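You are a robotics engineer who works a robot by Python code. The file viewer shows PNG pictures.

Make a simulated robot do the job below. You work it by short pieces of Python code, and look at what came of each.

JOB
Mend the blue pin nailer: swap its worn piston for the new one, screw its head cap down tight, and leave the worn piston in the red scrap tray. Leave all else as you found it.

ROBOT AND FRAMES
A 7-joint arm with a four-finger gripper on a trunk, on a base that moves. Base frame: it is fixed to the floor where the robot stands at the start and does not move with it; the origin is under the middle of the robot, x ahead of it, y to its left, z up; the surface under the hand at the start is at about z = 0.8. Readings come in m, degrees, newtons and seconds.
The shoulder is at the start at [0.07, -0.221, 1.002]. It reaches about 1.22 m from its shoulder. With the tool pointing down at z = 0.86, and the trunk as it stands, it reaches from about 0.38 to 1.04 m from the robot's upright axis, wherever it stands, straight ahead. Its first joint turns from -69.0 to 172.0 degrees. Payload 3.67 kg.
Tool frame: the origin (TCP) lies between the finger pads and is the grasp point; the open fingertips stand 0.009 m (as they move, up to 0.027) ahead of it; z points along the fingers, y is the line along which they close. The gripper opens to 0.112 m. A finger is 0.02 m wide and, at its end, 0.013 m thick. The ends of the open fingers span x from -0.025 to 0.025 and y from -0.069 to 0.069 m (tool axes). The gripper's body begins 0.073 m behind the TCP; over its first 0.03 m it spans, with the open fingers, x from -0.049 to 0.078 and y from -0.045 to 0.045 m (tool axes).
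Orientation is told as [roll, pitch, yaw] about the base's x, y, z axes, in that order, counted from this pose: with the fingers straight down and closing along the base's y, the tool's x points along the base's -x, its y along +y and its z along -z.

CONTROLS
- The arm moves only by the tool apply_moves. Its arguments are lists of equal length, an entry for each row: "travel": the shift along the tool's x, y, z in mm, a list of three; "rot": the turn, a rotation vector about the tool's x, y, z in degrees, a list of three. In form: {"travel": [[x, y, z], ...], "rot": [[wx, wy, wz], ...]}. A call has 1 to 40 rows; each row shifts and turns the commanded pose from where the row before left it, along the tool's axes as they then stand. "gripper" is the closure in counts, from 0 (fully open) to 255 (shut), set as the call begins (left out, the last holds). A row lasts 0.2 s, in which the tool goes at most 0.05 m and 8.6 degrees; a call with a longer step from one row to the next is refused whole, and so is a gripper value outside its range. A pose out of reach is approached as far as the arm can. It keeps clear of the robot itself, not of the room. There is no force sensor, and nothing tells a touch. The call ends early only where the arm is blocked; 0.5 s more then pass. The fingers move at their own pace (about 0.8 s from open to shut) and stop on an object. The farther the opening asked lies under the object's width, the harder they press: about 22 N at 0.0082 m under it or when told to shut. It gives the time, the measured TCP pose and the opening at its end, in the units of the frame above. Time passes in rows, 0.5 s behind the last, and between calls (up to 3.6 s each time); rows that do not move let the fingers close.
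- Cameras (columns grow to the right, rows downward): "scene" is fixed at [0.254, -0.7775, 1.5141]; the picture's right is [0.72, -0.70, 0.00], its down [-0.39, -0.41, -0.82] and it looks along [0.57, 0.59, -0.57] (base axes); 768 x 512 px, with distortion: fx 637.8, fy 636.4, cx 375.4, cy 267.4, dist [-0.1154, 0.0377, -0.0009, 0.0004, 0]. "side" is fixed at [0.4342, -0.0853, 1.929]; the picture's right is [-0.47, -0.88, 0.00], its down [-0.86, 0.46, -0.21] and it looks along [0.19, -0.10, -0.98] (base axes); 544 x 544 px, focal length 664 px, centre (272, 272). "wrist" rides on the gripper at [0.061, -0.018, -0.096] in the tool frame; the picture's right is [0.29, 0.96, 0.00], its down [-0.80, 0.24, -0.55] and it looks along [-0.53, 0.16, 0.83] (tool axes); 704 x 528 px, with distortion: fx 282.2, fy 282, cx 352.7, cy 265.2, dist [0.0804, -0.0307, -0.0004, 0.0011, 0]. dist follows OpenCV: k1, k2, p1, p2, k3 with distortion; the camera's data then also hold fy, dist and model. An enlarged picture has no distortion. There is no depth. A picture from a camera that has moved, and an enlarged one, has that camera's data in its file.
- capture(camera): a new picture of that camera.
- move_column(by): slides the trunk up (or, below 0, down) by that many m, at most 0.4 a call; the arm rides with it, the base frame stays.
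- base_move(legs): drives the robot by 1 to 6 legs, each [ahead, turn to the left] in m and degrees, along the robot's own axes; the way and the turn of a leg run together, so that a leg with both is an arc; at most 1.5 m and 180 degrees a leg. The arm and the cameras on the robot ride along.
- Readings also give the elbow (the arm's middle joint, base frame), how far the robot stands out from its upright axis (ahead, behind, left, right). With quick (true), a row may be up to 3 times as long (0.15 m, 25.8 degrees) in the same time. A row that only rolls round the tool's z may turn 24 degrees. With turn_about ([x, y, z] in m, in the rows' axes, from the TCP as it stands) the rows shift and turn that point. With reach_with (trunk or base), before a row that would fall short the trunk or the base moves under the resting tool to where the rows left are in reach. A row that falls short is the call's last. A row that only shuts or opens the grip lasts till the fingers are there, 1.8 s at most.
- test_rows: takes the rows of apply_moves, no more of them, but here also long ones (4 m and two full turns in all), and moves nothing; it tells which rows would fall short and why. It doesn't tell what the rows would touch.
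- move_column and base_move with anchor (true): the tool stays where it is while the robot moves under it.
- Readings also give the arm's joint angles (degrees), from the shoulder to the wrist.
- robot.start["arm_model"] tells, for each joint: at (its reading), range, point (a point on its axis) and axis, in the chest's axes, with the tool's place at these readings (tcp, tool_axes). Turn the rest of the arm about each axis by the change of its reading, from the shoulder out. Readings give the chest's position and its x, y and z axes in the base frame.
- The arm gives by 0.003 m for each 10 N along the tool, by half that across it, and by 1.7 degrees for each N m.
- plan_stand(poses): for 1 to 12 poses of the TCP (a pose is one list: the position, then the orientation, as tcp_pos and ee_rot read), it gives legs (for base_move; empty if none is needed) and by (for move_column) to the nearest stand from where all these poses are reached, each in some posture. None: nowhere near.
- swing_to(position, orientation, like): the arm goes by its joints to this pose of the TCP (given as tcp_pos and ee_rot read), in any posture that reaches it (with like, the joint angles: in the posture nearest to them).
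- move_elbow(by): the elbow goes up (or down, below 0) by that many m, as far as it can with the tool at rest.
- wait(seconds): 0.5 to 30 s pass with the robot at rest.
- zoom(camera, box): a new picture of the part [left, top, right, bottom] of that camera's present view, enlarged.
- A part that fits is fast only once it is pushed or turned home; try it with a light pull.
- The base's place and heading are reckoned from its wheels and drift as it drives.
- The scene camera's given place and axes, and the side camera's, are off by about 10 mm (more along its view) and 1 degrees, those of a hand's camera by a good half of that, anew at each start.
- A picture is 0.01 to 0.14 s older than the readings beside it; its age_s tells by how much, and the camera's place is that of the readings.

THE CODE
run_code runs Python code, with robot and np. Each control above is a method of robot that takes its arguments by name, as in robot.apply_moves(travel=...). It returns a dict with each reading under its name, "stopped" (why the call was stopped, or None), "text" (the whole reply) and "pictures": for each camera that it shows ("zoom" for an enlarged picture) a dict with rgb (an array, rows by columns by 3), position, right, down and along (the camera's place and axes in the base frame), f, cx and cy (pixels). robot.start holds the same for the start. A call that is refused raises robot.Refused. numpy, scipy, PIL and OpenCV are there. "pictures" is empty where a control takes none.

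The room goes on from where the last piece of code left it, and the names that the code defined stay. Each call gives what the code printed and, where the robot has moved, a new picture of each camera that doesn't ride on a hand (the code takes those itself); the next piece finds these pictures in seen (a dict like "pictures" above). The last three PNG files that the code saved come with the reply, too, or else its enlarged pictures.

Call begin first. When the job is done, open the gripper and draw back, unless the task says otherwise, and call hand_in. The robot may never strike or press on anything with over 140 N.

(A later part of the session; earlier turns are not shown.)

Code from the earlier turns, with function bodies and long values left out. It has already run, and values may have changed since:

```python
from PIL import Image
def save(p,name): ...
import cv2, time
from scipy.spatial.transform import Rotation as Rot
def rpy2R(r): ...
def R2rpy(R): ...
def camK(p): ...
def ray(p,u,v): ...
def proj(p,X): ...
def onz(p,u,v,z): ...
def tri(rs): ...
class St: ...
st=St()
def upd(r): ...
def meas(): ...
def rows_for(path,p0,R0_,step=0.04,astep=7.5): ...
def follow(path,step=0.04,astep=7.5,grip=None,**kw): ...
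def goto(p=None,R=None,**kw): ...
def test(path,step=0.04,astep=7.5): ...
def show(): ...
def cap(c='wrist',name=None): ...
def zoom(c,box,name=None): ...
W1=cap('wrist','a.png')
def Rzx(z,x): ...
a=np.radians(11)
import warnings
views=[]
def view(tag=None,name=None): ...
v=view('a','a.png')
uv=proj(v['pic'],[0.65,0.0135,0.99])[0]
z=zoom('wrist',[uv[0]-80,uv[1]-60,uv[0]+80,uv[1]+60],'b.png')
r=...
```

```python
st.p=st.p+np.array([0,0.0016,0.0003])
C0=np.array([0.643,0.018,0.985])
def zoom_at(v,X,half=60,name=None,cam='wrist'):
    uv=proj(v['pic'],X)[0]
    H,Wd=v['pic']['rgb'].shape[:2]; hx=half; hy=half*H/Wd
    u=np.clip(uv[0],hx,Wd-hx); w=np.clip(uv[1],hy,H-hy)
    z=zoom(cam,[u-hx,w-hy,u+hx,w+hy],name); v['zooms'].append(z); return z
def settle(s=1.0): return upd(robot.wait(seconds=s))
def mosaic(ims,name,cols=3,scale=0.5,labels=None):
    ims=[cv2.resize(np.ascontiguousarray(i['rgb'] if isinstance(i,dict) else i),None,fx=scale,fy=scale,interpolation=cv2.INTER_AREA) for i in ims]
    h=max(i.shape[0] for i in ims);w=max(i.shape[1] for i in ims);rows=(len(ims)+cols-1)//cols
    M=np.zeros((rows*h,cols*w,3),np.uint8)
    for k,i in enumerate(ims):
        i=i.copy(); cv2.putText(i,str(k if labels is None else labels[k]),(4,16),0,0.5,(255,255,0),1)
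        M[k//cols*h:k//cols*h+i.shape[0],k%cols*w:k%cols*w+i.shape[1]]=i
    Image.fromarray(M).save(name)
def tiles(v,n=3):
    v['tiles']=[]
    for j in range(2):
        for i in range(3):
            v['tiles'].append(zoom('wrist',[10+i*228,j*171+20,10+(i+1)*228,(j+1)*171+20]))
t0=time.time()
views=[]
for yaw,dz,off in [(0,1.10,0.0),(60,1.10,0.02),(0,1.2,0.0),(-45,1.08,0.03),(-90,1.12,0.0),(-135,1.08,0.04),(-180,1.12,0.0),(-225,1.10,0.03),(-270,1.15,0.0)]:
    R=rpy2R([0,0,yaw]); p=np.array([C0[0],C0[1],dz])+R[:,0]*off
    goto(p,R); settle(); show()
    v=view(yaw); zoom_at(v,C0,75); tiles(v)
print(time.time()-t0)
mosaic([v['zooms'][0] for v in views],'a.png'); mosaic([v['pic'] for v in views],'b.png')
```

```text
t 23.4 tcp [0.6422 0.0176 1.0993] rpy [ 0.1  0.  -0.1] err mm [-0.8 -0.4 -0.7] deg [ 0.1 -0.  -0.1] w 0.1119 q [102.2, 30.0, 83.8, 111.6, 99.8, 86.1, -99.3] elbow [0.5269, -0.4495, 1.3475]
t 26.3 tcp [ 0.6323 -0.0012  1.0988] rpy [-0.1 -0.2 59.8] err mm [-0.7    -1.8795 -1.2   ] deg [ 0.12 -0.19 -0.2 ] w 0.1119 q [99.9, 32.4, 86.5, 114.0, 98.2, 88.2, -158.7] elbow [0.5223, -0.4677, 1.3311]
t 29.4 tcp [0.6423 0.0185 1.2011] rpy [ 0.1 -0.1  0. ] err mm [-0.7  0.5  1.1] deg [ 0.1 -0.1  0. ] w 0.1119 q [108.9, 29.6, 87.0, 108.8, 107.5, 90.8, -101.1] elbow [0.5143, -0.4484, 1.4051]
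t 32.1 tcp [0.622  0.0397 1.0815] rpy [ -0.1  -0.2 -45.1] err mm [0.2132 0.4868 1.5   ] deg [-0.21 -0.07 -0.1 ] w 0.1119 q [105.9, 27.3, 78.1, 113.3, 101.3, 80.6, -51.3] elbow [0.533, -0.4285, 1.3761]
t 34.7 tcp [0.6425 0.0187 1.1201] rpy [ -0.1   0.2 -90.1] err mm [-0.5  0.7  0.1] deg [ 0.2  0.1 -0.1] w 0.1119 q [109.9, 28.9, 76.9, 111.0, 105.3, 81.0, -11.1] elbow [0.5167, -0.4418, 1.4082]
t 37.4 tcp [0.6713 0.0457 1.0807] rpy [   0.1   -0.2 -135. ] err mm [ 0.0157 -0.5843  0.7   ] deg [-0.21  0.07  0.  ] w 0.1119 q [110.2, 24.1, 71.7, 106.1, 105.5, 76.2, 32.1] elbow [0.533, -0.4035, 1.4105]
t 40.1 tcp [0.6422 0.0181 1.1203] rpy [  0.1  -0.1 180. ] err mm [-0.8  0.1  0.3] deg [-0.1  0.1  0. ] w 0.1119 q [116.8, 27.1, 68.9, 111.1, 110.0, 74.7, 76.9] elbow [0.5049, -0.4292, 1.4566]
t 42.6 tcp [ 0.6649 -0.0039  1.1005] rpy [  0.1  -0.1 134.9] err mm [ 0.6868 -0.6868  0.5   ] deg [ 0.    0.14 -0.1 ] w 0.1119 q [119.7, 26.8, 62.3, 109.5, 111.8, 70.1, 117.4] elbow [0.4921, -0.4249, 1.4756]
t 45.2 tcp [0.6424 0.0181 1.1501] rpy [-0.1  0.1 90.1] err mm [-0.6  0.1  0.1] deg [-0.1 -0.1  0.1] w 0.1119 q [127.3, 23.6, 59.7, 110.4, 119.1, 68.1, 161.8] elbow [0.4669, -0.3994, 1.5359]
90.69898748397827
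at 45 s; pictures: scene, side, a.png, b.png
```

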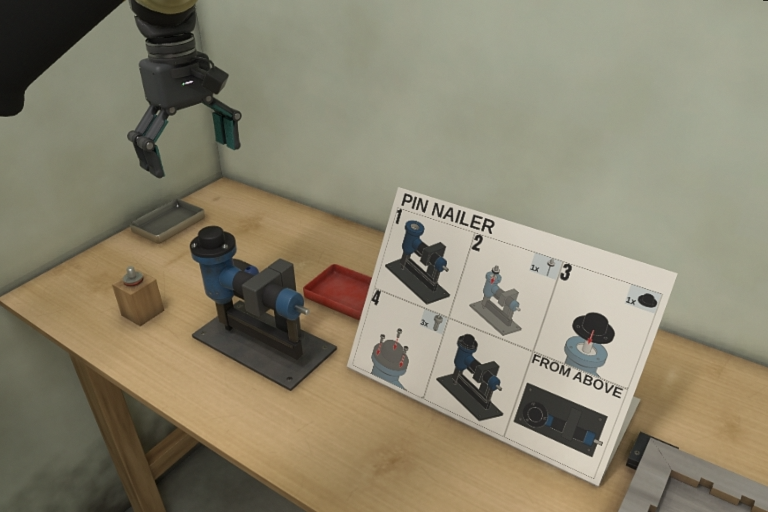

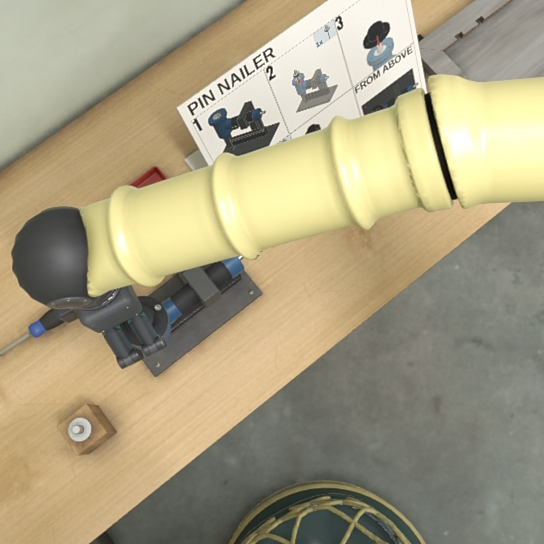

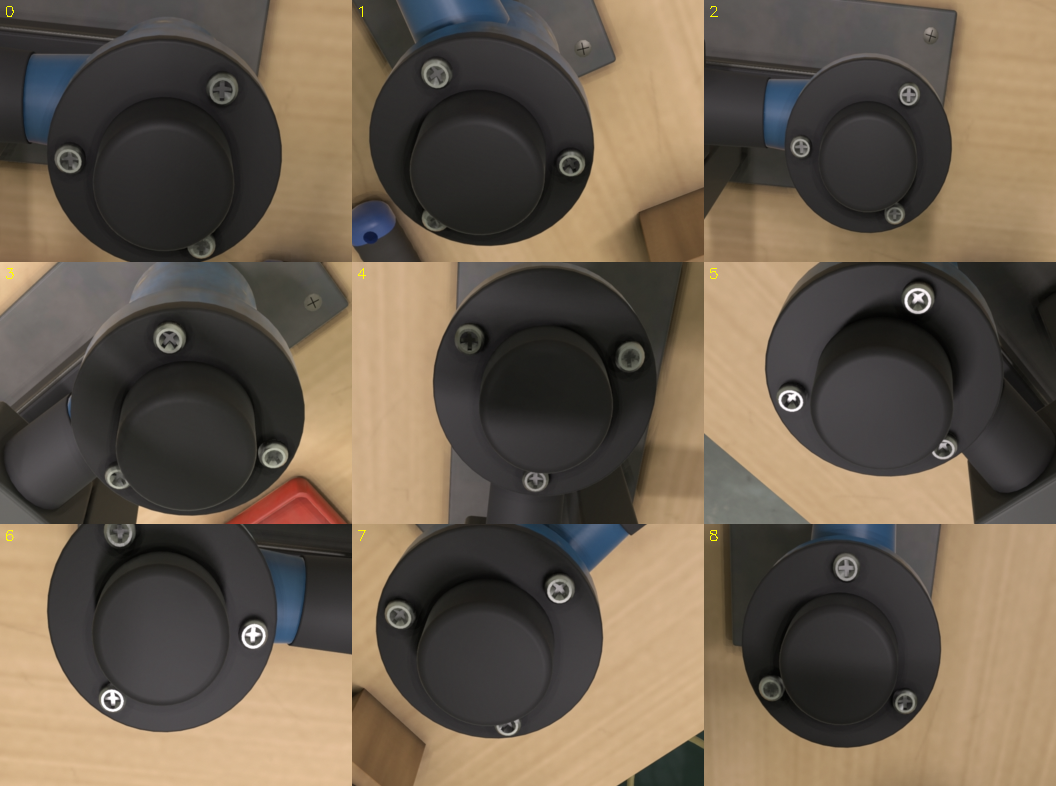

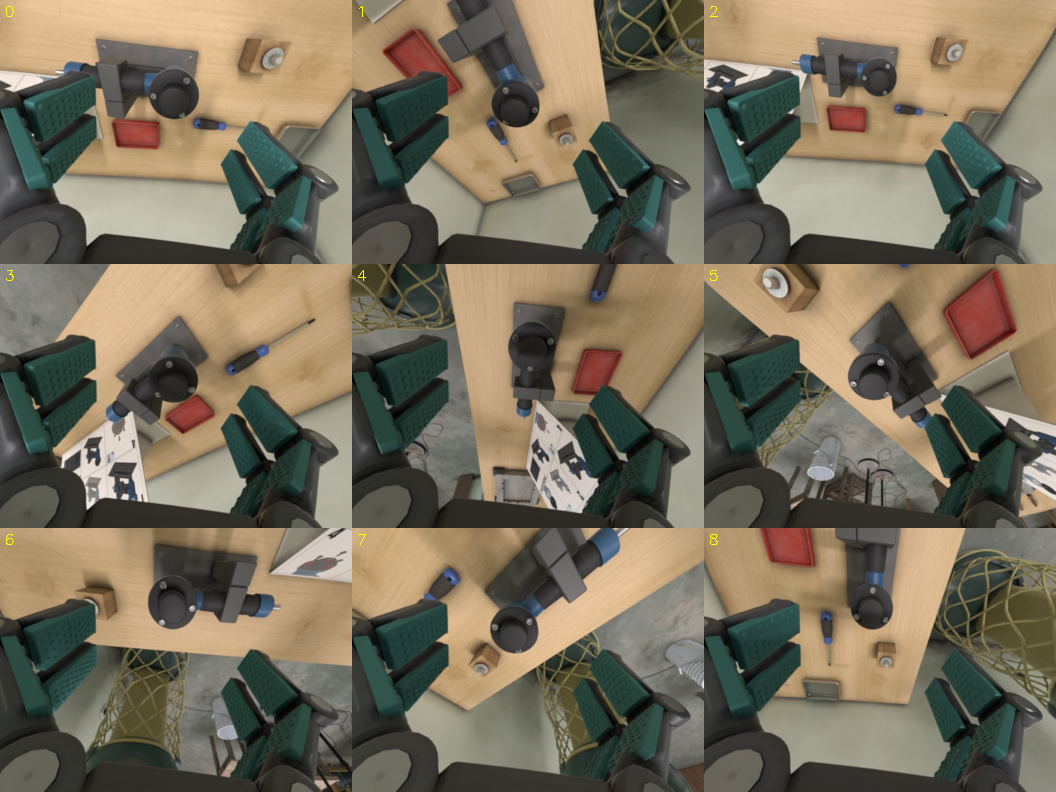

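```python
obs0={0:dict(A=(223,88),B=(68,159),C=(201,245)),1:dict(B=(84,73),A=(218,163)),2:dict(A=(205,94),B=(96,147),C=(191,214)),3:dict(A=(169,75),C=(274,193)),
4:dict(A=(116,77),C=(278,94),B=(184,219)),5:dict(C=(214,37),A=(86,137)),6:dict(B=(253,110),A=(112,175)),7:dict(C=(46,90),B=(207,65)),8:dict(B=(142,43),C=(66,163),A=(201,177))}
def crop(im,u,v,h=40,s=2.5):
    M=np.array([[s,0,(h-u)*s],[0,s,(h-v)*s]]); return cv2.warpAffine(im,M,(int(2*h*s),int(2*h*s)),flags=cv2.INTER_CUBIC)
cs=[];lb=[]
for i,o in obs0.items():
    for k,(u,v) in o.items(): cs.append(crop(views[i]['zooms'][0]['rgb'],2*u,2*v)); lb.append(f'{i}{k}')
mosaic(cs,'a.png',cols=6,scale=1,labels=lb)
for k in 'ABC':
    X,e=tri([ray(views[i]['zooms'][0],2*o[k][0],2*o[k][1]) for i,o in obs0.items() if k in o]); print(k,X,np.array(e)*1000)
for v in views[:3]:
    K,d,Rc,o=camK(v['pic']); print(v['Rm'].T@(o-v['pm']), (v['Rm'].T@Rc).T.ravel())
```

```text
A [0.6246 0.0297 0.9938] [2.4889 6.3647 4.382  2.8526 5.1098 6.048  5.4161 4.6598]
B [ 0.6597 -0.0086  0.9942] [3.6866 5.1342 5.044  5.68   5.2304 5.4111 3.1402]
C [0.6747 0.0395 0.9939] [2.8078 4.321  2.1918 4.3736 5.4549 6.699  4.9452]
[ 0.0605 -0.0181 -0.0975] [ 0.289   0.9573  0.0005 -0.7973  0.2411 -0.5535 -0.53    0.1596  0.8329]
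[ 0.0603 -0.0195 -0.0985] [ 0.2911  0.9567 -0.0009 -0.7975  0.2421 -0.5525 -0.5285  0.1615  0.8335]
[ 0.0593 -0.0204 -0.0968] [ 0.2879  0.9576  0.0017 -0.7967  0.2405 -0.5545 -0.5313  0.1583  0.8322]
at 45 s; pictures: a.png
```

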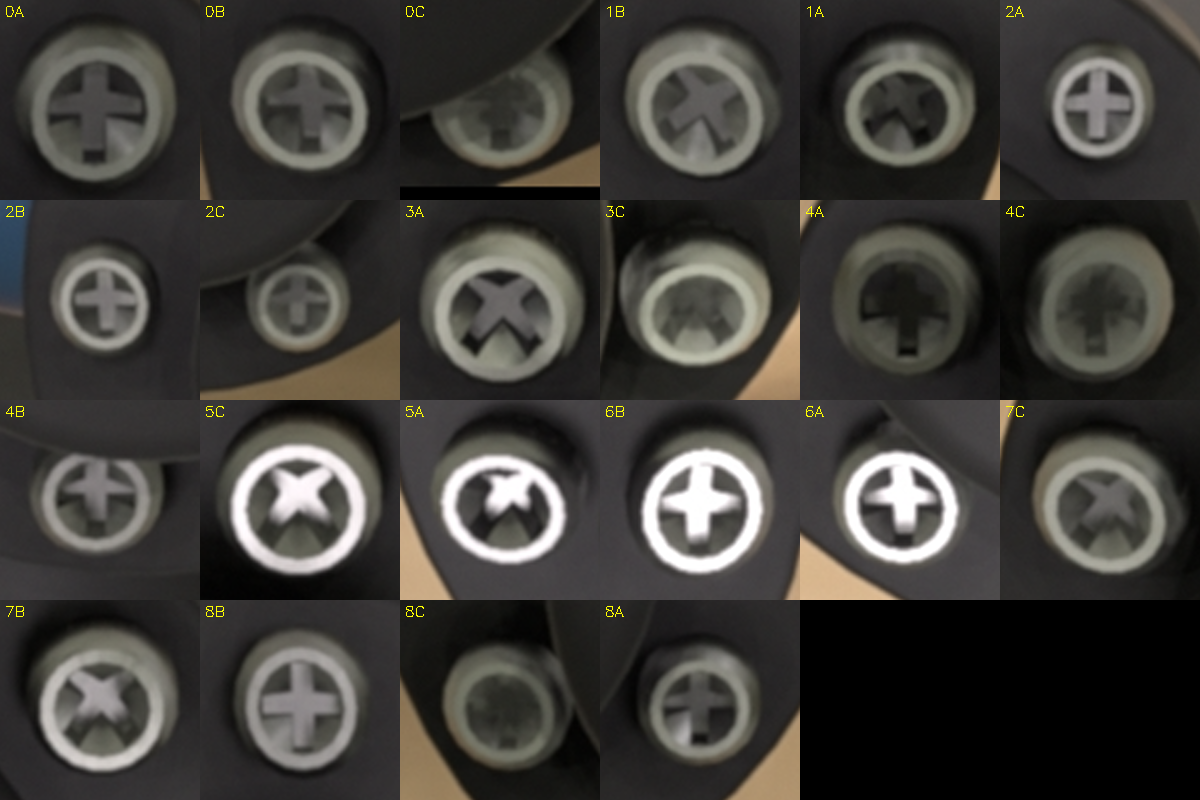

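```python
from scipy.optimize import least_squares, minimize
from scipy.ndimage import map_coordinates, gaussian_filter
def gray(p): return cv2.cvtColor(np.ascontiguousarray(p['rgb']),cv2.COLOR_RGB2GRAY).astype(float)
def norm_xy(p,u,v):
    K,d,Rc,o=camK(p); return cv2.undistortPointsIter(np.array([[[u,v]]],float),K,d,None,None,(3,50,1e-9))[0,0]
th=np.linspace(0,2*np.pi,72,endpoint=False); circ=np.stack([np.cos(th),np.sin(th),0*th],1)
def ringfit(p,u,v,z,rad=0.00335,search=8,g=None):
    g=gaussian_filter(np.log(gray(p)+10),0.8) if g is None else g
    X=onz(p,u,v,z); E=proj(p,X+circ*rad)-np.array([u,v])
    def sc(q):
        f=lambda k: map_coordinates(g,[(q[1]+E[:,1]*k*q[2]),(q[0]+E[:,0]*k*q[2])],order=1,mode='nearest')
        m=f(1.0); return -np.mean(np.tanh(3*(m-f(0.83)))+0.6*np.tanh(3*(m-f(1.17))))
    best=min(((sc([u+a,v+b,s]),a,b,s) for a in np.arange(-search,search+1,2) for b in np.arange(-search,search+1,2) for s in (0.93,1,1.07)))
    q0=np.array([u+best[1],v+best[2],best[3]])
    r=minimize(sc,q0,method='Nelder-Mead',options=dict(initial_simplex=q0+np.vstack([np.zeros(3),np.diag([1,1,.03])])))
    return r.x,-r.fun,E
OBS=[];cs=[]
for i,o in obs0.items():
    for k,(u,v) in o.items():
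        if (i,k) in [(0,'C')]: continue
        p=views[i]['zooms'][0]; q,s,E=ringfit(p,2*u,2*v+2,0.994)
        OBS.append((i,k,norm_xy(p,q[0],q[1]),p['f']/1.0))
        c=crop(p['rgb'],q[0],q[1])
        for e in E[::4]: cv2.circle(c,tuple(np.round(100+e*q[2]*2.5).astype(int).tolist()),1,(255,0,0),-1)
        cs.append(c); print(i,k,q,round(s,2))
mosaic(cs,'a.png',cols=6,scale=1)
sift=cv2.SIFT_create(contrastThreshold=0.01)
for v in views:
    P=[];Ds=[]
    for t in v['tiles']:
        kp,ds=sift.detectAndCompute(gray(t).astype(np.uint8),None)
        if ds is None: continue
        P+= [((k.pt[0]-t['cx'])/t['f'],(k.pt[1]-t['cy'])/t['f']) for k in kp]; Ds.append(ds)
    v['kp']=np.array(P); v['ds']=np.vstack(Ds); print(len(P))
```

```text
0 A [444.6759 181.01     1.0097] 1.2
0 B [137.7201 321.7627   1.0062] 1.35
1 B [167.8353 150.7406   1.0068] 1.25
1 A [437.4961 330.5608   1.0096] 1.37
2 A [409.2737 190.6242   0.9986] 1.34
2 B [193.0811 295.5095   0.9953] 1.29
2 C [381.2862 430.2574   0.9939] 1.07
3 A [337.833  156.7171   1.0106] 1.21
3 C [547.1626 391.335    1.0079] 1.2
4 A [234.3889 153.7893   1.0678] 0.78
4 C [556.0131 192.4536   0.9941] 0.86
4 B [366.0831 438.3856   0.9934] 1.2
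5 C [427.2921  77.4256   1.0086] 1.53
5 A [173.004  277.5398   1.0082] 1.49
6 B [507.1464 224.3806   1.0066] 1.45
6 A [224.2561 353.0274   1.0071] 1.45
7 C [ 93.5122 185.6012   1.0072] 1.37
7 B [414.8446 133.7517   1.0089] 1.36
8 B [284.2331  88.9692   0.9992] 1.31
8 C [133.1304 331.0229   0.9944] 1.09
8 A [401.9509 357.6701   0.9966] 1.19
2118
2574
2265
1962
2754
2731
3268
2715
3374
at 45 s; pictures: a.png
```

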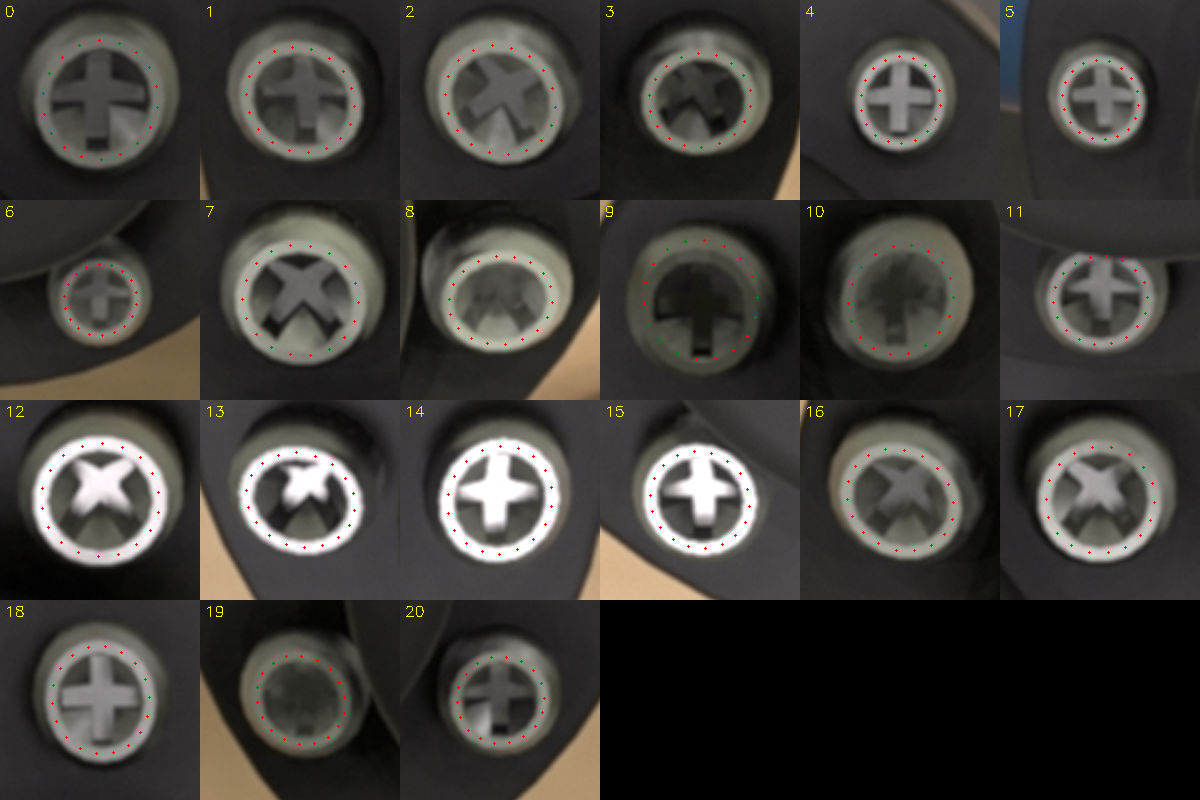

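```python
def feats(v):
    P=[];Ds=[]
    for t in v['tiles']:
        kp,ds=sift.detectAndCompute(gray(t).astype(np.uint8),None)
        if ds is None: continue
        P+= [((k.pt[0]-t['cx'])/t['f'],(k.pt[1]-t['cy'])/t['f']) for k in kp]; Ds.append(ds)
    v['kp']=np.array(P); v['ds']=np.vstack(Ds)
C0=np.array([0.653,0.020,0.994])
goto([0.65,0.02,1.15],[0,0,-180]); goto([0.65,0.02,1.15],[0,0,-90]); goto([0.65,0.02,1.15],[0,0,0])
for rpy,d in [([0,25,0],0.13),([0,-20,0],0.13),([25,10,0],0.13),([-25,10,0],0.13)]:
    R=rpy2R(rpy); p=C0-R[:,2]*d
    print(test([(p,R)]))
    goto(p,R); settle(); show()
    v=view(rpy); zoom_at(v,C0,75); tiles(v); feats(v)
goto([0.65,0.02,1.15],[0,0,0])
mosaic([v['zooms'][0] for v in views[9:]],'a.png',cols=2)
```

```text
every row is in reach
t 56.2 tcp [0.7079 0.0197 1.1118] rpy [ 0.1 24.8  0.3] err mm [-0.0404 -0.3    -0.02  ] deg [ 0.09 -0.2   0.26] w 0.1119 q [97.6, 23.6, 86.1, 87.8, 119.4, 100.2, -114.3] elbow [0.5574, -0.3936, 1.3134]
every row is in reach
t 58.9 tcp [0.6084 0.0192 1.1162] rpy [ -0.2 -20.    0.1] err mm [-0.1374 -0.8     0.04  ] deg [-0.19 -0.    0.03] w 0.1119 q [106.7, 31.0, 82.4, 125.1, 82.3, 84.0, -85.5] elbow [0.5169, -0.4571, 1.3761]
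every row is in reach
t 61.6 tcp [ 0.6736 -0.0361  1.1104] rpy [24.9 10.   0. ] err mm [ 0.1408 -1.1596  0.3699] deg [-0.1  -0.    0.02] w 0.1119 q [94.3, 42.9, 91.3, 108.1, 113.6, 74.4, -114.7] elbow [0.473, -0.5496, 1.2831]
every row is in reach
t 64.4 tcp [0.6748 0.0763 1.1103] rpy [-25.1   9.9   0.3] err mm [1.3408 1.3596 0.2699] deg [-0.1  -0.1   0.32] w 0.1119 q [108.8, 9.9, 72.6, 91.4, 111.6, 103.2, -106.1] elbow [0.5635, -0.2757, 1.4116]
at 66 s; pictures: scene, side, a.png
```

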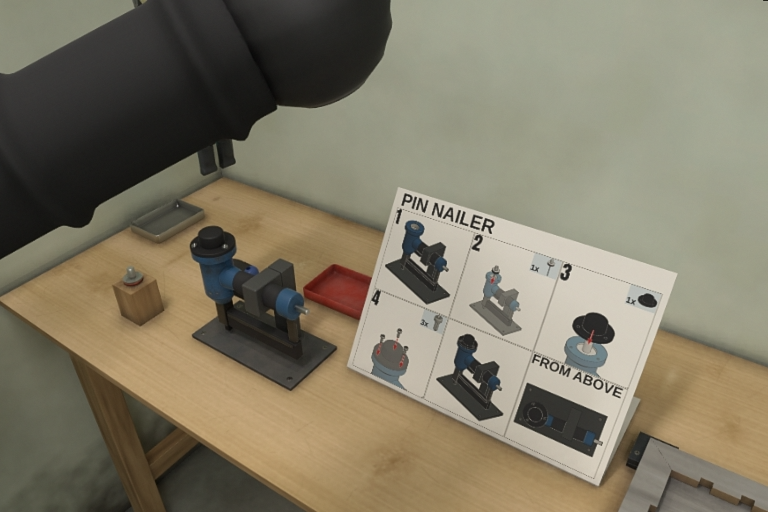

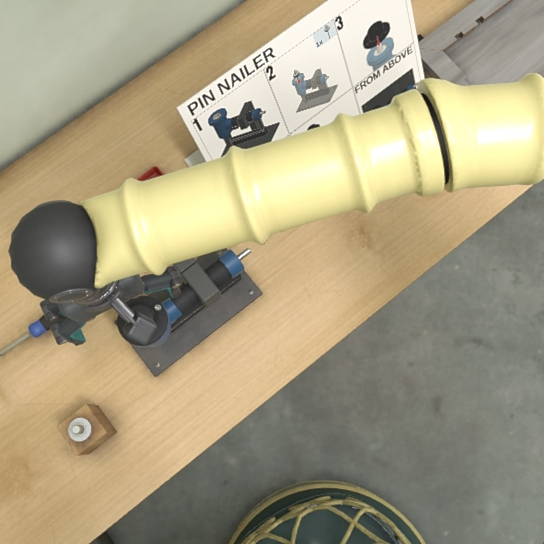

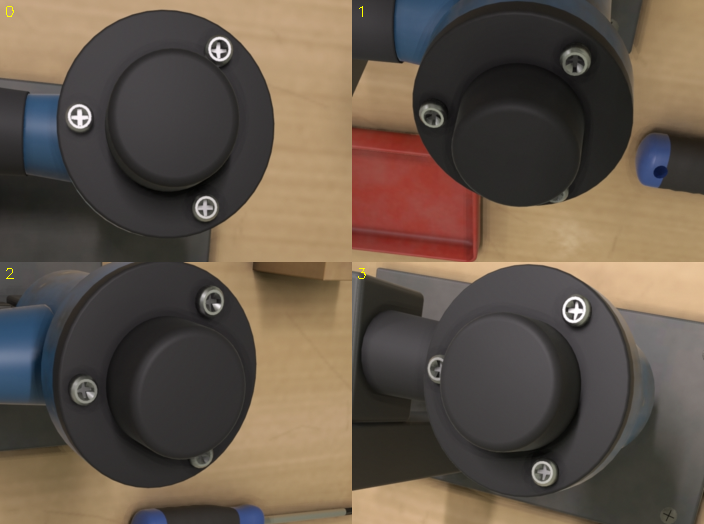

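```python
obs1={9:dict(A=(219,49),B=(79,117),C=(206,208)),10:dict(A=(224,62),B=(80,116)),11:dict(A=(212,39),B=(84,129)),12:dict(A=(223,50),C=(191,211))}
OBS=[o for o in OBS if o[0]<9 and not (o[0]==4 and o[1]=='A')]
for i,o in obs1.items():
    for k,(u,v) in o.items():
        p=views[i]['zooms'][0]; q,s,E=ringfit(p,2*u,2*v+2,0.994); print(i,k,q,s)
        OBS.append((i,k,norm_xy(p,q[0],q[1]),p['f']))
he_t0=np.mean([v['Rc'].T@(camK(v['pic'])[3]-v['pc']) for v in views],0)
he_R0=Rot.from_matrix([v['Rc'].T@camK(v['pic'])[2] for v in views]).mean().as_matrix()
print(he_t0,he_R0.T)
# pairwise matches
bf=cv2.BFMatcher(); M=[]
def nray(i,xy):
    v=views[i]; w=v['Rc']@he_R0@np.array([xy[0],xy[1],1]); return v['pc']+v['Rc']@he_t0,w/np.linalg.norm(w)
for i in range(len(views)):
    for j in range(i+1,len(views)):
        for m,n in bf.knnMatch(views[i]['ds'],views[j]['ds'],k=2):
            if m.distance<0.7*n.distance:
                a,b=views[i]['kp'][m.queryIdx],views[j]['kp'][m.trainIdx]
                if np.linalg.norm(a-b)<0.01: continue
                r1,r2=nray(i,a),nray(j,b)
                if r1[1]@r2[1]>np.cos(np.radians(4)): continue
                X,e=tri([r1,r2])
                if e[0]<0.012 and 0.75<X[2]<1.06 and (X-r1[0])@r1[1]>0.15: M.append((i,j,a,b,X))
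print(len(M))
nv=len(views)
I=np.array([m[0] for m in M]);J=np.array([m[1] for m in M]);Aa=np.array([list(m[2])+[1] for m in M]);Bb=np.array([list(m[3])+[1] for m in M])
def unpack(x):
    ht=he_t0+x[:3]*1e-3; hR=he_R0@Rot.from_rotvec(np.radians(x[3:6])).as_matrix()
    Sx={k:C0+x[6+3*n:9+3*n]*1e-3 for n,k in enumerate('ABC')}
    d=x[15:].reshape(nv,6)
    Rs=np.array([Rot.from_rotvec(np.radians(d[i,3:])).as_matrix()@v['Rc'] for i,v in enumerate(views)])
    Ps=np.array([v['pc'] for v in views])+d[:,:3]*1e-3
    return ht,hR,Sx,d,Rs@hR,Ps+Rs@ht
def res(x,parts=False):
    ht,hR,Sx,d,RC,PC=unpack(x); r=[]
    for i,k,xy,f in OBS:
        c=RC[i].T@(Sx[k]-PC[i]); r+=list((c[:2]/c[2]-xy)*f/0.5)
    a=np.einsum('nij,nj->ni',RC[I],Aa);b=np.einsum('nij,nj->ni',RC[J],Bb);t=PC[J]-PC[I]
    a/=np.linalg.norm(a,axis=1)[:,None];b/=np.linalg.norm(b,axis=1)[:,None]
    na=np.cross(t,a);nb=np.cross(t,b)
    e=np.einsum('ni,ni->n',na,b)/np.sqrt((na**2).sum(1)+(nb**2).sum(1))*870/1.0
    e=np.sign(e)*np.sqrt(np.log1p(e**2))
    pr=(d/np.array([.4,.4,.4,.08,.08,.08])).ravel()
    if parts: return np.array(r),e,pr
    return np.concatenate([r,e,pr,x[:3]/8,x[3:6]/1])
x=np.zeros(15+6*nv); x[6:15]=[-28,10,0,7,-29,0,22,19,0]
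sol=least_squares(res,x); x=sol.x
ht,hR,SX,d,RC,PC=unpack(x); r_,e_,p_=res(x,True)
print(x[:6],SX); print(d.round(2)); print(r_.std(),np.median(abs(e_)))
print(np.sqrt(np.diag(np.linalg.inv(sol.jac.T@sol.jac)))[:15])
```

```text
9 A [438.9492  97.6094   1.0191] 1.5157823332557132
9 B [158.7152 232.4343   1.0154] 1.4050279781093549
9 C [411.9615 414.53     1.0122] 1.4506690145239536
10 A [445.6843 127.3584   1.0056] 1.0077300812153982
10 B [160.1986 235.0973   1.0053] 1.225533535637639
11 A [426.7162  80.2415   1.0062] 1.1590286410735111
11 B [171.3915 258.2592   0.9956] 1.0774195636857407
12 A [443.8761  95.0948   1.0201] 1.472571665315719
12 C [380.2275 420.6549   1.011 ] 1.3504411089756205
[ 0.0609 -0.0184 -0.0973] [[ 0.2884  0.9575  0.0008]
 [-0.7965  0.2404 -0.5548]
 [-0.5315  0.1594  0.832 ]]
2370
[ 0.1215  5.4596  8.307  -0.562  -0.1732  0.0321] {'A': array([0.6256, 0.0314, 0.996 ]), 'B': array([ 0.658 , -0.0059,  0.996 ]), 'C': array([0.6741, 0.0408, 0.996 ])}
[[-0.34 -0.12 -0.14  0.08  0.04 -0.07]
 [-0.7  -0.61 -0.56  0.08 -0.04 -0.1 ]
 [-0.03 -0.2   0.35  0.04 -0.03 -0.05]
 [-0.1  -0.01  1.13 -0.06 -0.04 -0.08]
 [ 0.27  0.85 -0.34  0.17  0.06  0.04]
 [-0.01 -0.28  0.24  0.    0.01 -0.05]
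 [-0.59 -0.06  0.   -0.08  0.05 -0.06]
 [ 0.49  0.35  0.39 -0.08  0.07 -0.03]
 [-0.11  0.02 -0.16 -0.13 -0.1  -0.  ]
 [-0.49 -0.59 -0.49  0.04 -0.17  0.2 ]
 [ 0.56 -0.09  0.07  0.02  0.07  0.09]
 [-0.17  0.23 -0.05  0.03  0.05  0.01]
 [ 1.22  0.5  -0.45 -0.13  0.01  0.16]]
0.29810764028346204 0.3462029805765396
[0.2902 0.1714 0.9237 0.0292 0.0521 0.0755 0.1604 0.1433 0.4971 0.14   0.1593 0.501  0.1586 0.1555 0.5056]
at 66 s; pictures: none, as the robot has not moved
```

```python
def setcam(p,Rc,o):
    p=dict(p); p['right'],p['down'],p['along']=Rc[:,0].copy(),Rc[:,1].copy(),Rc[:,2].copy(); p['position']=o.copy(); return p
for i,v in enumerate(views):
    v['pic']=setcam(v['pic'],RC[i],PC[i]); v['zooms']=[setcam(z,RC[i],PC[i]) for z in v['zooms']]; v['tiles']=[setcam(z,RC[i],PC[i]) for z in v['tiles']]
def est():
    pm,Rm=meas()
    if np.linalg.norm(pm-st.p)>0.003: return pm,Rm
    return (pm+st.p)/2, Rot.from_matrix([Rm,st.R]).mean().as_matrix()
def mycam(p):
    P,R=est(); q=setcam(p,R@hR,P+R@ht); q['P']=P;q['R']=R; return q
def wc(name=None): return mycam(cap('wrist',name))
FW=dict(f=282.2,fy=282.0,cx=352.7,cy=265.2,dist=W1['dist'])
def wz(X,half=60,name=None):
    uv=proj(mycam(FW),X)[0]; hx=half;hy=half*0.75
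    u=np.clip(uv[0],hx,704-hx); w=np.clip(uv[1],hy,528-hy)
    return mycam(zoom('wrist',[u-hx,w-hy,u+hx,w+hy],name))
# table height from matches
Xs=[]
for n,(i,j,a,b,_) in enumerate(M):
    if abs(e_[n])>0.8: continue
    w1=RC[i]@Aa[n];w2=RC[j]@Bb[n];w1/=np.linalg.norm(w1);w2/=np.linalg.norm(w2)
    if w1@w2>np.cos(np.radians(12)): continue
    Xs.append(tri([(PC[i],w1),(PC[j],w2)])[0])
Xs=np.array(Xs); h,b=np.histogram(Xs[:,2],bins=np.arange(0.78,0.83,0.002)); print(list(zip(b.round(3),h)))
def ortho(p,z,x0,x1,y0,y1,res=0.0005):
    xs=np.arange(x1,x0,-res);ys=np.arange(y1,y0,-res)
    Xg,Yg=np.meshgrid(xs,ys,indexing='ij'); P=np.stack([Xg.ravel(),Yg.ravel(),np.full(Xg.size,z)],1)
    K,d,Rc,o=camK(p); c=(P-o)@Rc; xn=c[:,0]/c[:,2];yn=c[:,1]/c[:,2]; r2=xn*xn+yn*yn
    k=1+d[0]*r2+d[1]*r2*r2
    u=K[0,0]*(xn*k+2*d[2]*xn*yn+d[3]*(r2+2*xn*xn))+K[0,2]; v=K[1,1]*(yn*k+d[2]*(r2+2*yn*yn)+2*d[3]*xn*yn)+K[1,2]
    bad=(c[:,2]<0.01)|(r2>2.6); u[bad]=-10
    return cv2.remap(np.ascontiguousarray(p['rgb']),u.reshape(Xg.shape).astype(np.float32),v.reshape(Xg.shape).astype(np.float32),cv2.INTER_LINEAR)
mosaic([ortho(views[i]['pic'],0.803,0.33,1.03,-0.3,0.55,0.0015) for i in (2,8,3,1)],'a.png',cols=2,scale=1)
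```

```text
[(np.float64(0.78), np.int64(0)), (np.float64(0.782), np.int64(1)), (np.float64(0.784), np.int64(0)), (np.float64(0.786), np.int64(0)), (np.float64(0.788), np.int64(1)), (np.float64(0.79), np.int64(1)), (np.float64(0.792), np.int64(1)), (np.float64(0.794), np.int64(5)), (np.float64(0.796), np.int64(3)), (np.float64(0.798), np.int64(56)), (np.float64(0.8), np.int64(247)), (np.float64(0.802), np.int64(40)), (np.float64(0.804), np.int64(19)), (np.float64(0.806), np.int64(24)), (np.float64(0.808), np.int64(74)), (np.float64(0.81), np.int64(8)), (np.float64(0.812), np.int64(9)), (np.float64(0.814), np.int64(5)), (np.float64(0.816), np.int64(3)), (np.float64(0.818), np.int64(4)), (np.float64(0.82), np.int64(1)), (np.float64(0.822), np.int64(0)), (np.float64(0.824), np.int64(1)), (np.float64(0.826), np.int64(1))]
at 66 s; pictures: a.png
```

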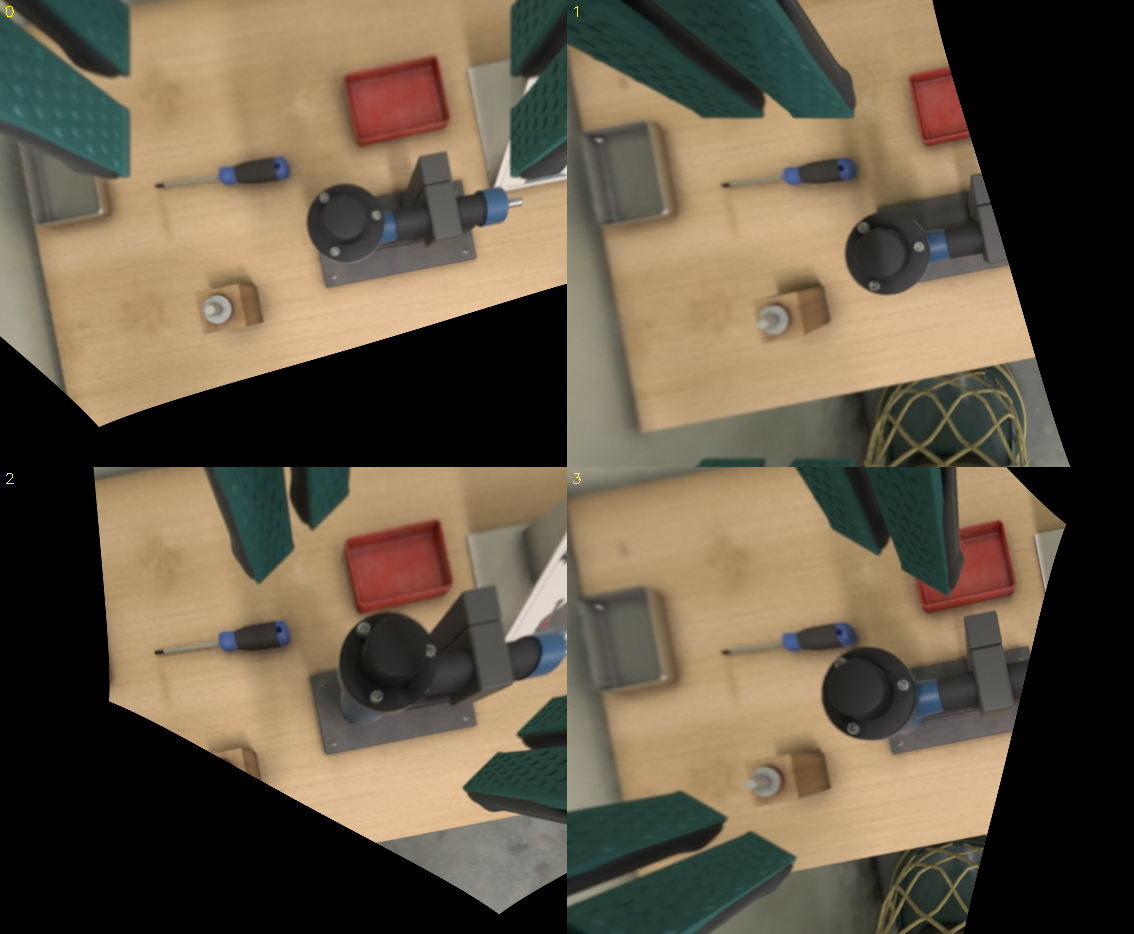

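```python
ZT=0.8008
aE=np.radians(10.8); nE=np.array([np.cos(aE),np.sin(aE),0]); tE=np.array([-np.sin(aE),np.cos(aE),0])
def edge(y): return np.array([0.382+(0.436-y)*0.190,y,ZT])
Rh=Rzx(nE,[0,0,1]); Rd=Rzx([0,0,-1],nE)
goto([0.765,0.19,1.12],[0,0,-82]); goto([0.765,0.19,0.98]); settle(); show()
sd1=wz([0.77,0.165,0.815],70,'a.png'); sd1t=wz([0.752,0.305,0.806],30); f1=wc()
goto([0.73,0.24,0.96],[0,0,-20]); settle(); show()
sd2=wz([0.77,0.165,0.815],70,'b.png'); sd2t=wz([0.752,0.305,0.806],30); f2=wc()
mosaic([sd1t,sd2t],'c.png',cols=2,scale=1)
for y in [0.28,0.1,-0.2]:
    e=edge(y)
    print(y,test([([0.6,0.2,1.1],rpy2R([0,0,-90])),(e+[0,0,0.2],Rd),(e+[0,0,0.017],Rd),(e+[0,0,0.15],Rd),(e-nE*0.08+[0,0,0.12],Rh),(e-nE*0.08+[0,0,0.017],Rh),(e-nE*0.02+[0,0,0.017],Rh)]))
```

```text
t 70.4 tcp [0.7678 0.1882 0.9796] rpy [ -0.1   0.  -81.8] err mm [ 2.8 -1.8 -0.4] deg [-0.01  0.1   0.2 ] w 0.1119 q [105.2, 3.4, 62.7, 80.7, 110.7, 67.8, -28.7] elbow [0.5774, -0.2197, 1.374]
t 73.6 tcp [0.7284 0.2383 0.96  ] rpy [ -0.2  -0.1 -20.2] err mm [-1.6 -1.7  0. ] deg [-0.22 -0.03 -0.2 ] w 0.1119 q [100.5, 0.6, 67.9, 81.1, 104.5, 70.6, -83.9] elbow [0.5821, -0.1919, 1.3337]
0.28 would fall short: row 5, 6, 7 (row 5: joint 2, 6 at its end (1 is at the shoulder); short by 0.027 m and 29.0 degrees; another posture of the arm reaches the last pose; with reach_with the robot looks for a place from which the rows are in reach)
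0.1 would fall short: row 5, 6, 7 (row 5: joint 4 at its end (1 is at the shoulder); short by 0.049 m and 51.0 degrees; another posture of the arm reaches the last pose; with reach_with the robot looks for a place from which the rows are in reach)
-0.2 would fall short: row 5, 6, 7 (row 5: joint 4 at its end (1 is at the shoulder); short by 0.073 m and 77.0 degrees; another posture of the arm reaches the last pose; with reach_with the robot looks for a place from which the rows are in reach)
at 74 s; pictures: scene, side, a.png, b.png, c.png
```

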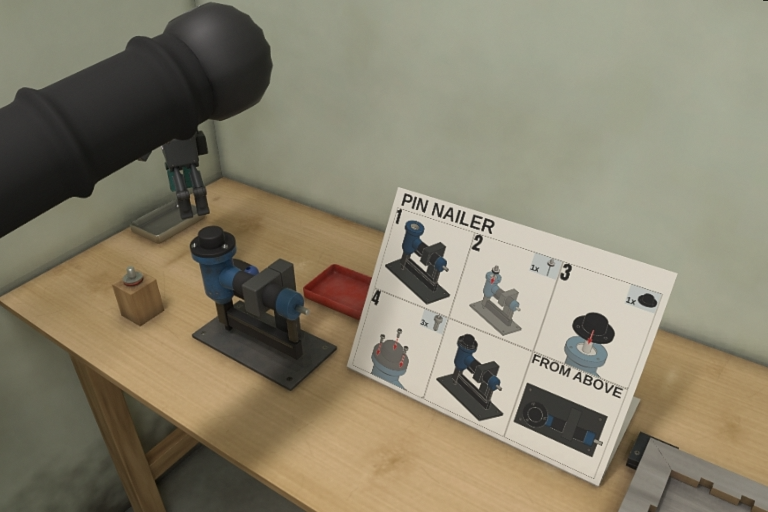

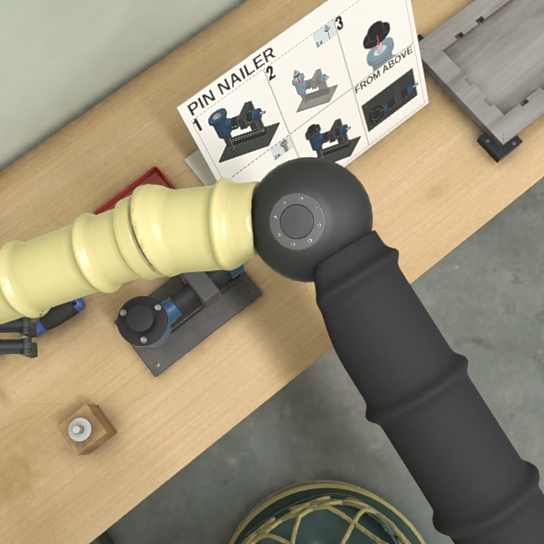

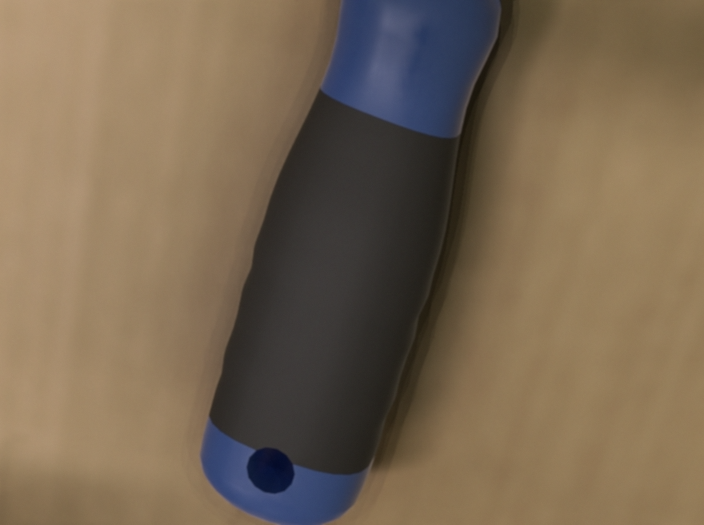

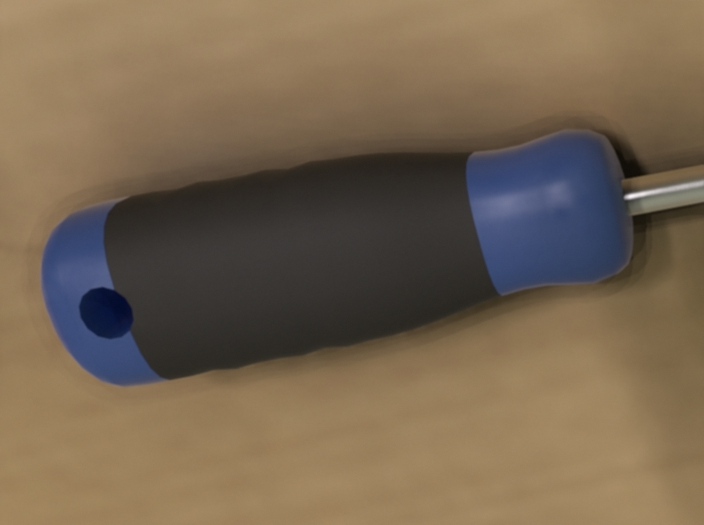

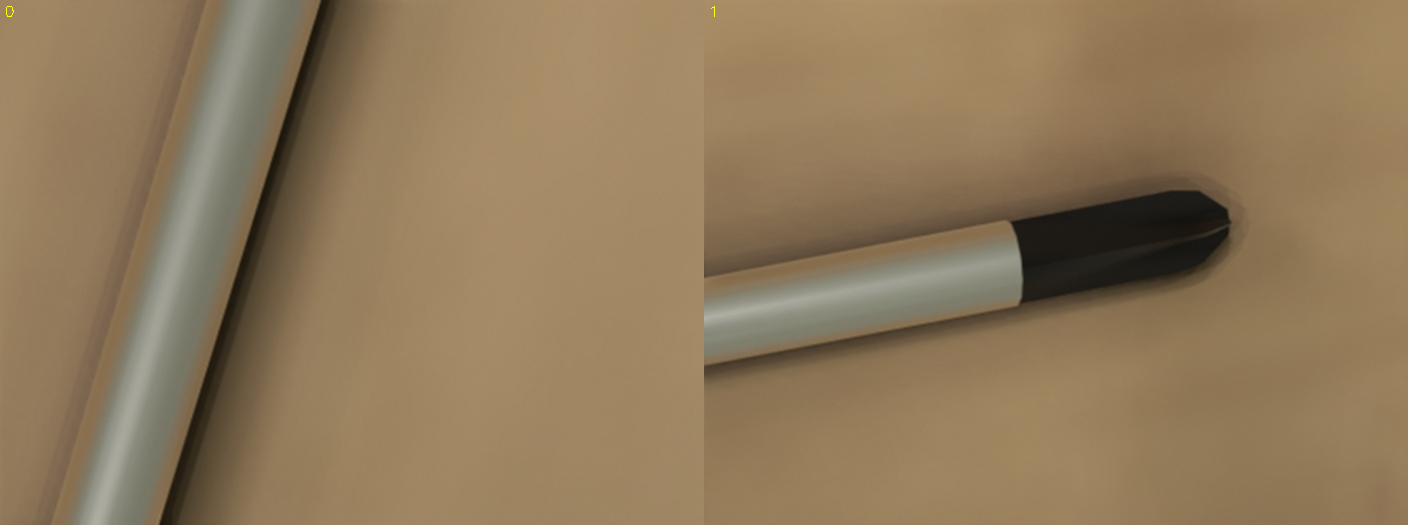

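```python
AM=robot.start['arm_model']; q0=np.array(AM['at']); AP=np.array(AM['point']); AA=np.array(AM['axis']); AA=AA/np.linalg.norm(AA,axis=1)[:,None]; RNG=np.array(AM['range'])
Rt0=np.array(AM['tool_axes']).T; u_,_,v_=np.linalg.svd(Rt0); Rt0=u_@v_
def fk(q,cz=1.2515,full=False):
    R=np.eye(3);t=np.zeros(3);pts=[];axs=[]
    for i in range(7):
        pts.append(R@AP[i]+t); axs.append(R@AA[i])
        Ri=cv2.Rodrigues(AA[i]*np.radians(q[i]-q0[i]))[0]
        t=R@(AP[i]-Ri@AP[i])+t; R=R@Ri
    c=np.array([0,0.0005,cz])
    if full: return R@np.array(AM['tcp'])+t+c,R@Rt0,np.array(pts)+c,np.array(axs)
    return R@np.array(AM['tcp'])+t+c,R@Rt0
print(fk(st.r['joint angles']),meas())
def ik(p,R,qi,cz=1.2515,it=100):
    q=np.array(qi,float)
    for _ in range(it):
        P,Rr,pts,axs=fk(q,cz,True)
        e=np.concatenate([p-P,0.3*cv2.Rodrigues(R@Rr.T)[0].ravel()])
        if np.linalg.norm(e)<1e-4: return q
        Jm=np.vstack([np.cross(axs,P-pts).T,0.3*axs.T])
        dq=np.degrees(Jm.T@np.linalg.solve(Jm@Jm.T+1e-4*np.eye(6),e)); dq*=min(1,20/abs(dq).max())
        q=np.clip(q+dq,RNG[:,0],RNG[:,1])
    return None
rng=np.random.default_rng(0)
for y in [0.28,0.1]:
  for cz in [1.25,1.38]:
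    p=edge(y)-nE*0.04+[0,0,0.017]; sols=[]
    for k in range(40):
        q=ik(p,Rh,rng.uniform(RNG[:,0],RNG[:,1]),cz,60)
        if q is not None: sols.append(q)
    print(y,cz)
    for q in sorted(sols,key=lambda q:q[2])[::2]: print('  ',q.round(0),fk(q,cz,True)[2][3].round(2),np.minimum(q-RNG[:,0],RNG[:,1]-q).min().round(0))
print(tri([ray(sd1,271,470),ray(sd2,106,313)]),tri([ray(sd2t,526,221),ray(views[3]['pic'],628,111)]))
```

```text
(array([0.7292, 0.2396, 0.959 ]), array([[-0.9387,  0.3448,  0.0003],
       [ 0.3447,  0.9387, -0.0039],
       [-0.0017, -0.0036, -1.    ]])) (array([0.7284, 0.2383, 0.96  ]), array([[-0.9385,  0.3453,  0.0004],
       [ 0.3453,  0.9385, -0.0039],
       [-0.0017, -0.0035, -1.    ]]))
0.28 1.25
   [  44.   -2.   61.  110.  129. -115.  -88.] [ 0.42 -0.17  0.86] 0.0
   [ 44.  -2.  61. 110. -51. 115.  92.] [ 0.42 -0.17  0.86] 0.0
   [  39.    1.   66.  110.  124. -110.  -92.] [ 0.38 -0.19  0.83] 5.0
   [  29.    4.   74.  110.  116. -101.  -97.] [ 0.31 -0.22  0.79] 14.0
   [ 23.   5.  80. 110. -69.  94.  80.] [ 0.27 -0.23  0.77] 21.0
   [  2.   6.  98. 110. -82.  73.  74.] [ 0.09 -0.24  0.73] 29.0
0.28 1.38
   [  44.   -6.   51.   96.  136. -115.  -70.] [ 0.41 -0.14  0.99] 0.0
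   [  34.    1.   62.   96.  123. -105.  -79.] [ 0.35 -0.19  0.94] 10.0
   [ 21.   5.  76.  96. -71.  92.  95.] [ 0.25 -0.24  0.89] 23.0
   [ 15.   7.  83.  96. 104. -86. -87.] [ 0.2  -0.24  0.88] 29.0
   [ -1.   6. 100.  96.  90. -69. -89.] [ 0.07 -0.24  0.86] 29.0
   [ -39.  -19.  145.   96. -164.   27.  130.] [-0.21 -0.03  0.99] 0.0
0.1 1.25
   [ 51.  17.  54. 125. -54. 115.  99.] [ 0.45 -0.34  0.92] 0.0
   [  51.   17.   54.  125.  126. -115.  -81.] [ 0.45 -0.34  0.92] 0.0
   [  41.   22.   64.  125.  119. -105.  -88.] [ 0.38 -0.39  0.87] 10.0
   [  -7.   24.  112.  125.   99.  -60. -103.] [ 0.03 -0.4   0.76] 19.0
   [ -24.   13.  130.  125.   91.  -39. -105.] [-0.12 -0.31  0.77] 17.0
0.1 1.38
   [ 49.  12.  46. 110. -50. 115. 114.] [ 0.44 -0.3   1.02] 0.0
   [  45.   15.   51.  110.  125. -111.  -70.] [ 0.41 -0.33  1.  ] 4.0
   [ 28.  24.  71. 110. 110. -93. -79.] [ 0.29 -0.4   0.94] 22.0
   [ 12.  27.  90. 110. 101. -78. -83.] [ 0.17 -0.42  0.91] 34.0
(array([0.7713, 0.1257, 0.8273]), [np.float64(0.0002136702289962664), np.float64(0.0002136702289962685)]) (array([0.7523, 0.3187, 0.8008]), [np.float64(0.0007096402988250712), np.float64(0.0007096402988250436)])
at 74 s; pictures: none, as the robot has not moved
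```

```python
Xf,e1=tri([ray(sd1,390,113),ray(sd2,486,222)]); Xr,e2=tri([ray(sd1,289,443),ray(sd2,146,288)]); print(Xf,e1,Xr,e2)
Xs_,e=tri([ray(sd2t,316,262),ray(sd2t,316,263)]) if False else (None,None)
# shaft plane from sd1t, rays from sd2t
o1,w1=ray(sd1t,264,0); _,w2=ray(sd1t,107,524); n1=np.cross(w1,w2); n1/=np.linalg.norm(n1)
def onplane(p,u,v,o0,n):
    o,w=ray(p,u,v); return o+w*((o0-o)@n)/(w@n)
tipw=onplane(sd2t,526,221,o1,n1); print('tip',tipw,'black start',onplane(sd2t,312,263,o1,n1),'shaft',onplane(sd2t,0,321,o1,n1),onplane(sd2,625,196,o1,n1),'butt',onplane(sd2,43,290,o1,n1))
def dia(p,a,b,X):
    o,w1=ray(p,*a);_,w2=ray(p,*b); return np.arccos(w1@w2)*np.linalg.norm(X-o)
print(dia(sd2,(125,197),(167,379),Xr),dia(sd2,(472,152),(500,293),Xf),dia(sd2,(300,162),(335,347),(Xr+Xf)/2),dia(sd2t,(305,221),(318,304),tipw))
goto([0.72,0.22,1.0],[0,0,-82])
r=upd(robot.move_column(by=0.13)); st.p=st.p+np.array([0,0,.13]); settle(); show()
ims=[]
for g in [100,180,230,255,0]:
    goto(grip=g); settle(1.0); print(g,st.r['gripper_width']); ims.append(wc())
mosaic(ims[:4],'a.png',cols=2,scale=0.8)
fing=ims
```

```text
[0.7668 0.1892 0.8073] [np.float64(7.757998492848687e-05), np.float64(7.757998492851032e-05)] [0.7739 0.1256 0.8121] [np.float64(0.0003154060791715032), np.float64(0.0003154060791715273)]
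tip [0.7516 0.3189 0.8008] black start [0.7535 0.3029 0.8019] shaft [0.7563 0.2795 0.8027] [0.7642 0.2145 0.805 ] butt [0.7785 0.0999 0.8002]
0.03324556692580319 0.025333040929230933 0.03339728993587119 0.006258793661295407
t 78.8 tcp [0.7202 0.2189 1.1297] rpy [  0.1  -0.1 -81.9] err mm [ 0.2 -1.1 -0.3] deg [-0.09 -0.11  0.1 ] w 0.1119 q [107.7, 1.8, 63.8, 85.4, 111.2, 67.4, -22.9] elbow [0.5703, -0.2066, 1.5226]
100 0.068
180 0.0328
230 0.0109
255 0.0001
0 0.1112
at 88 s; pictures: scene, side, a.png
```

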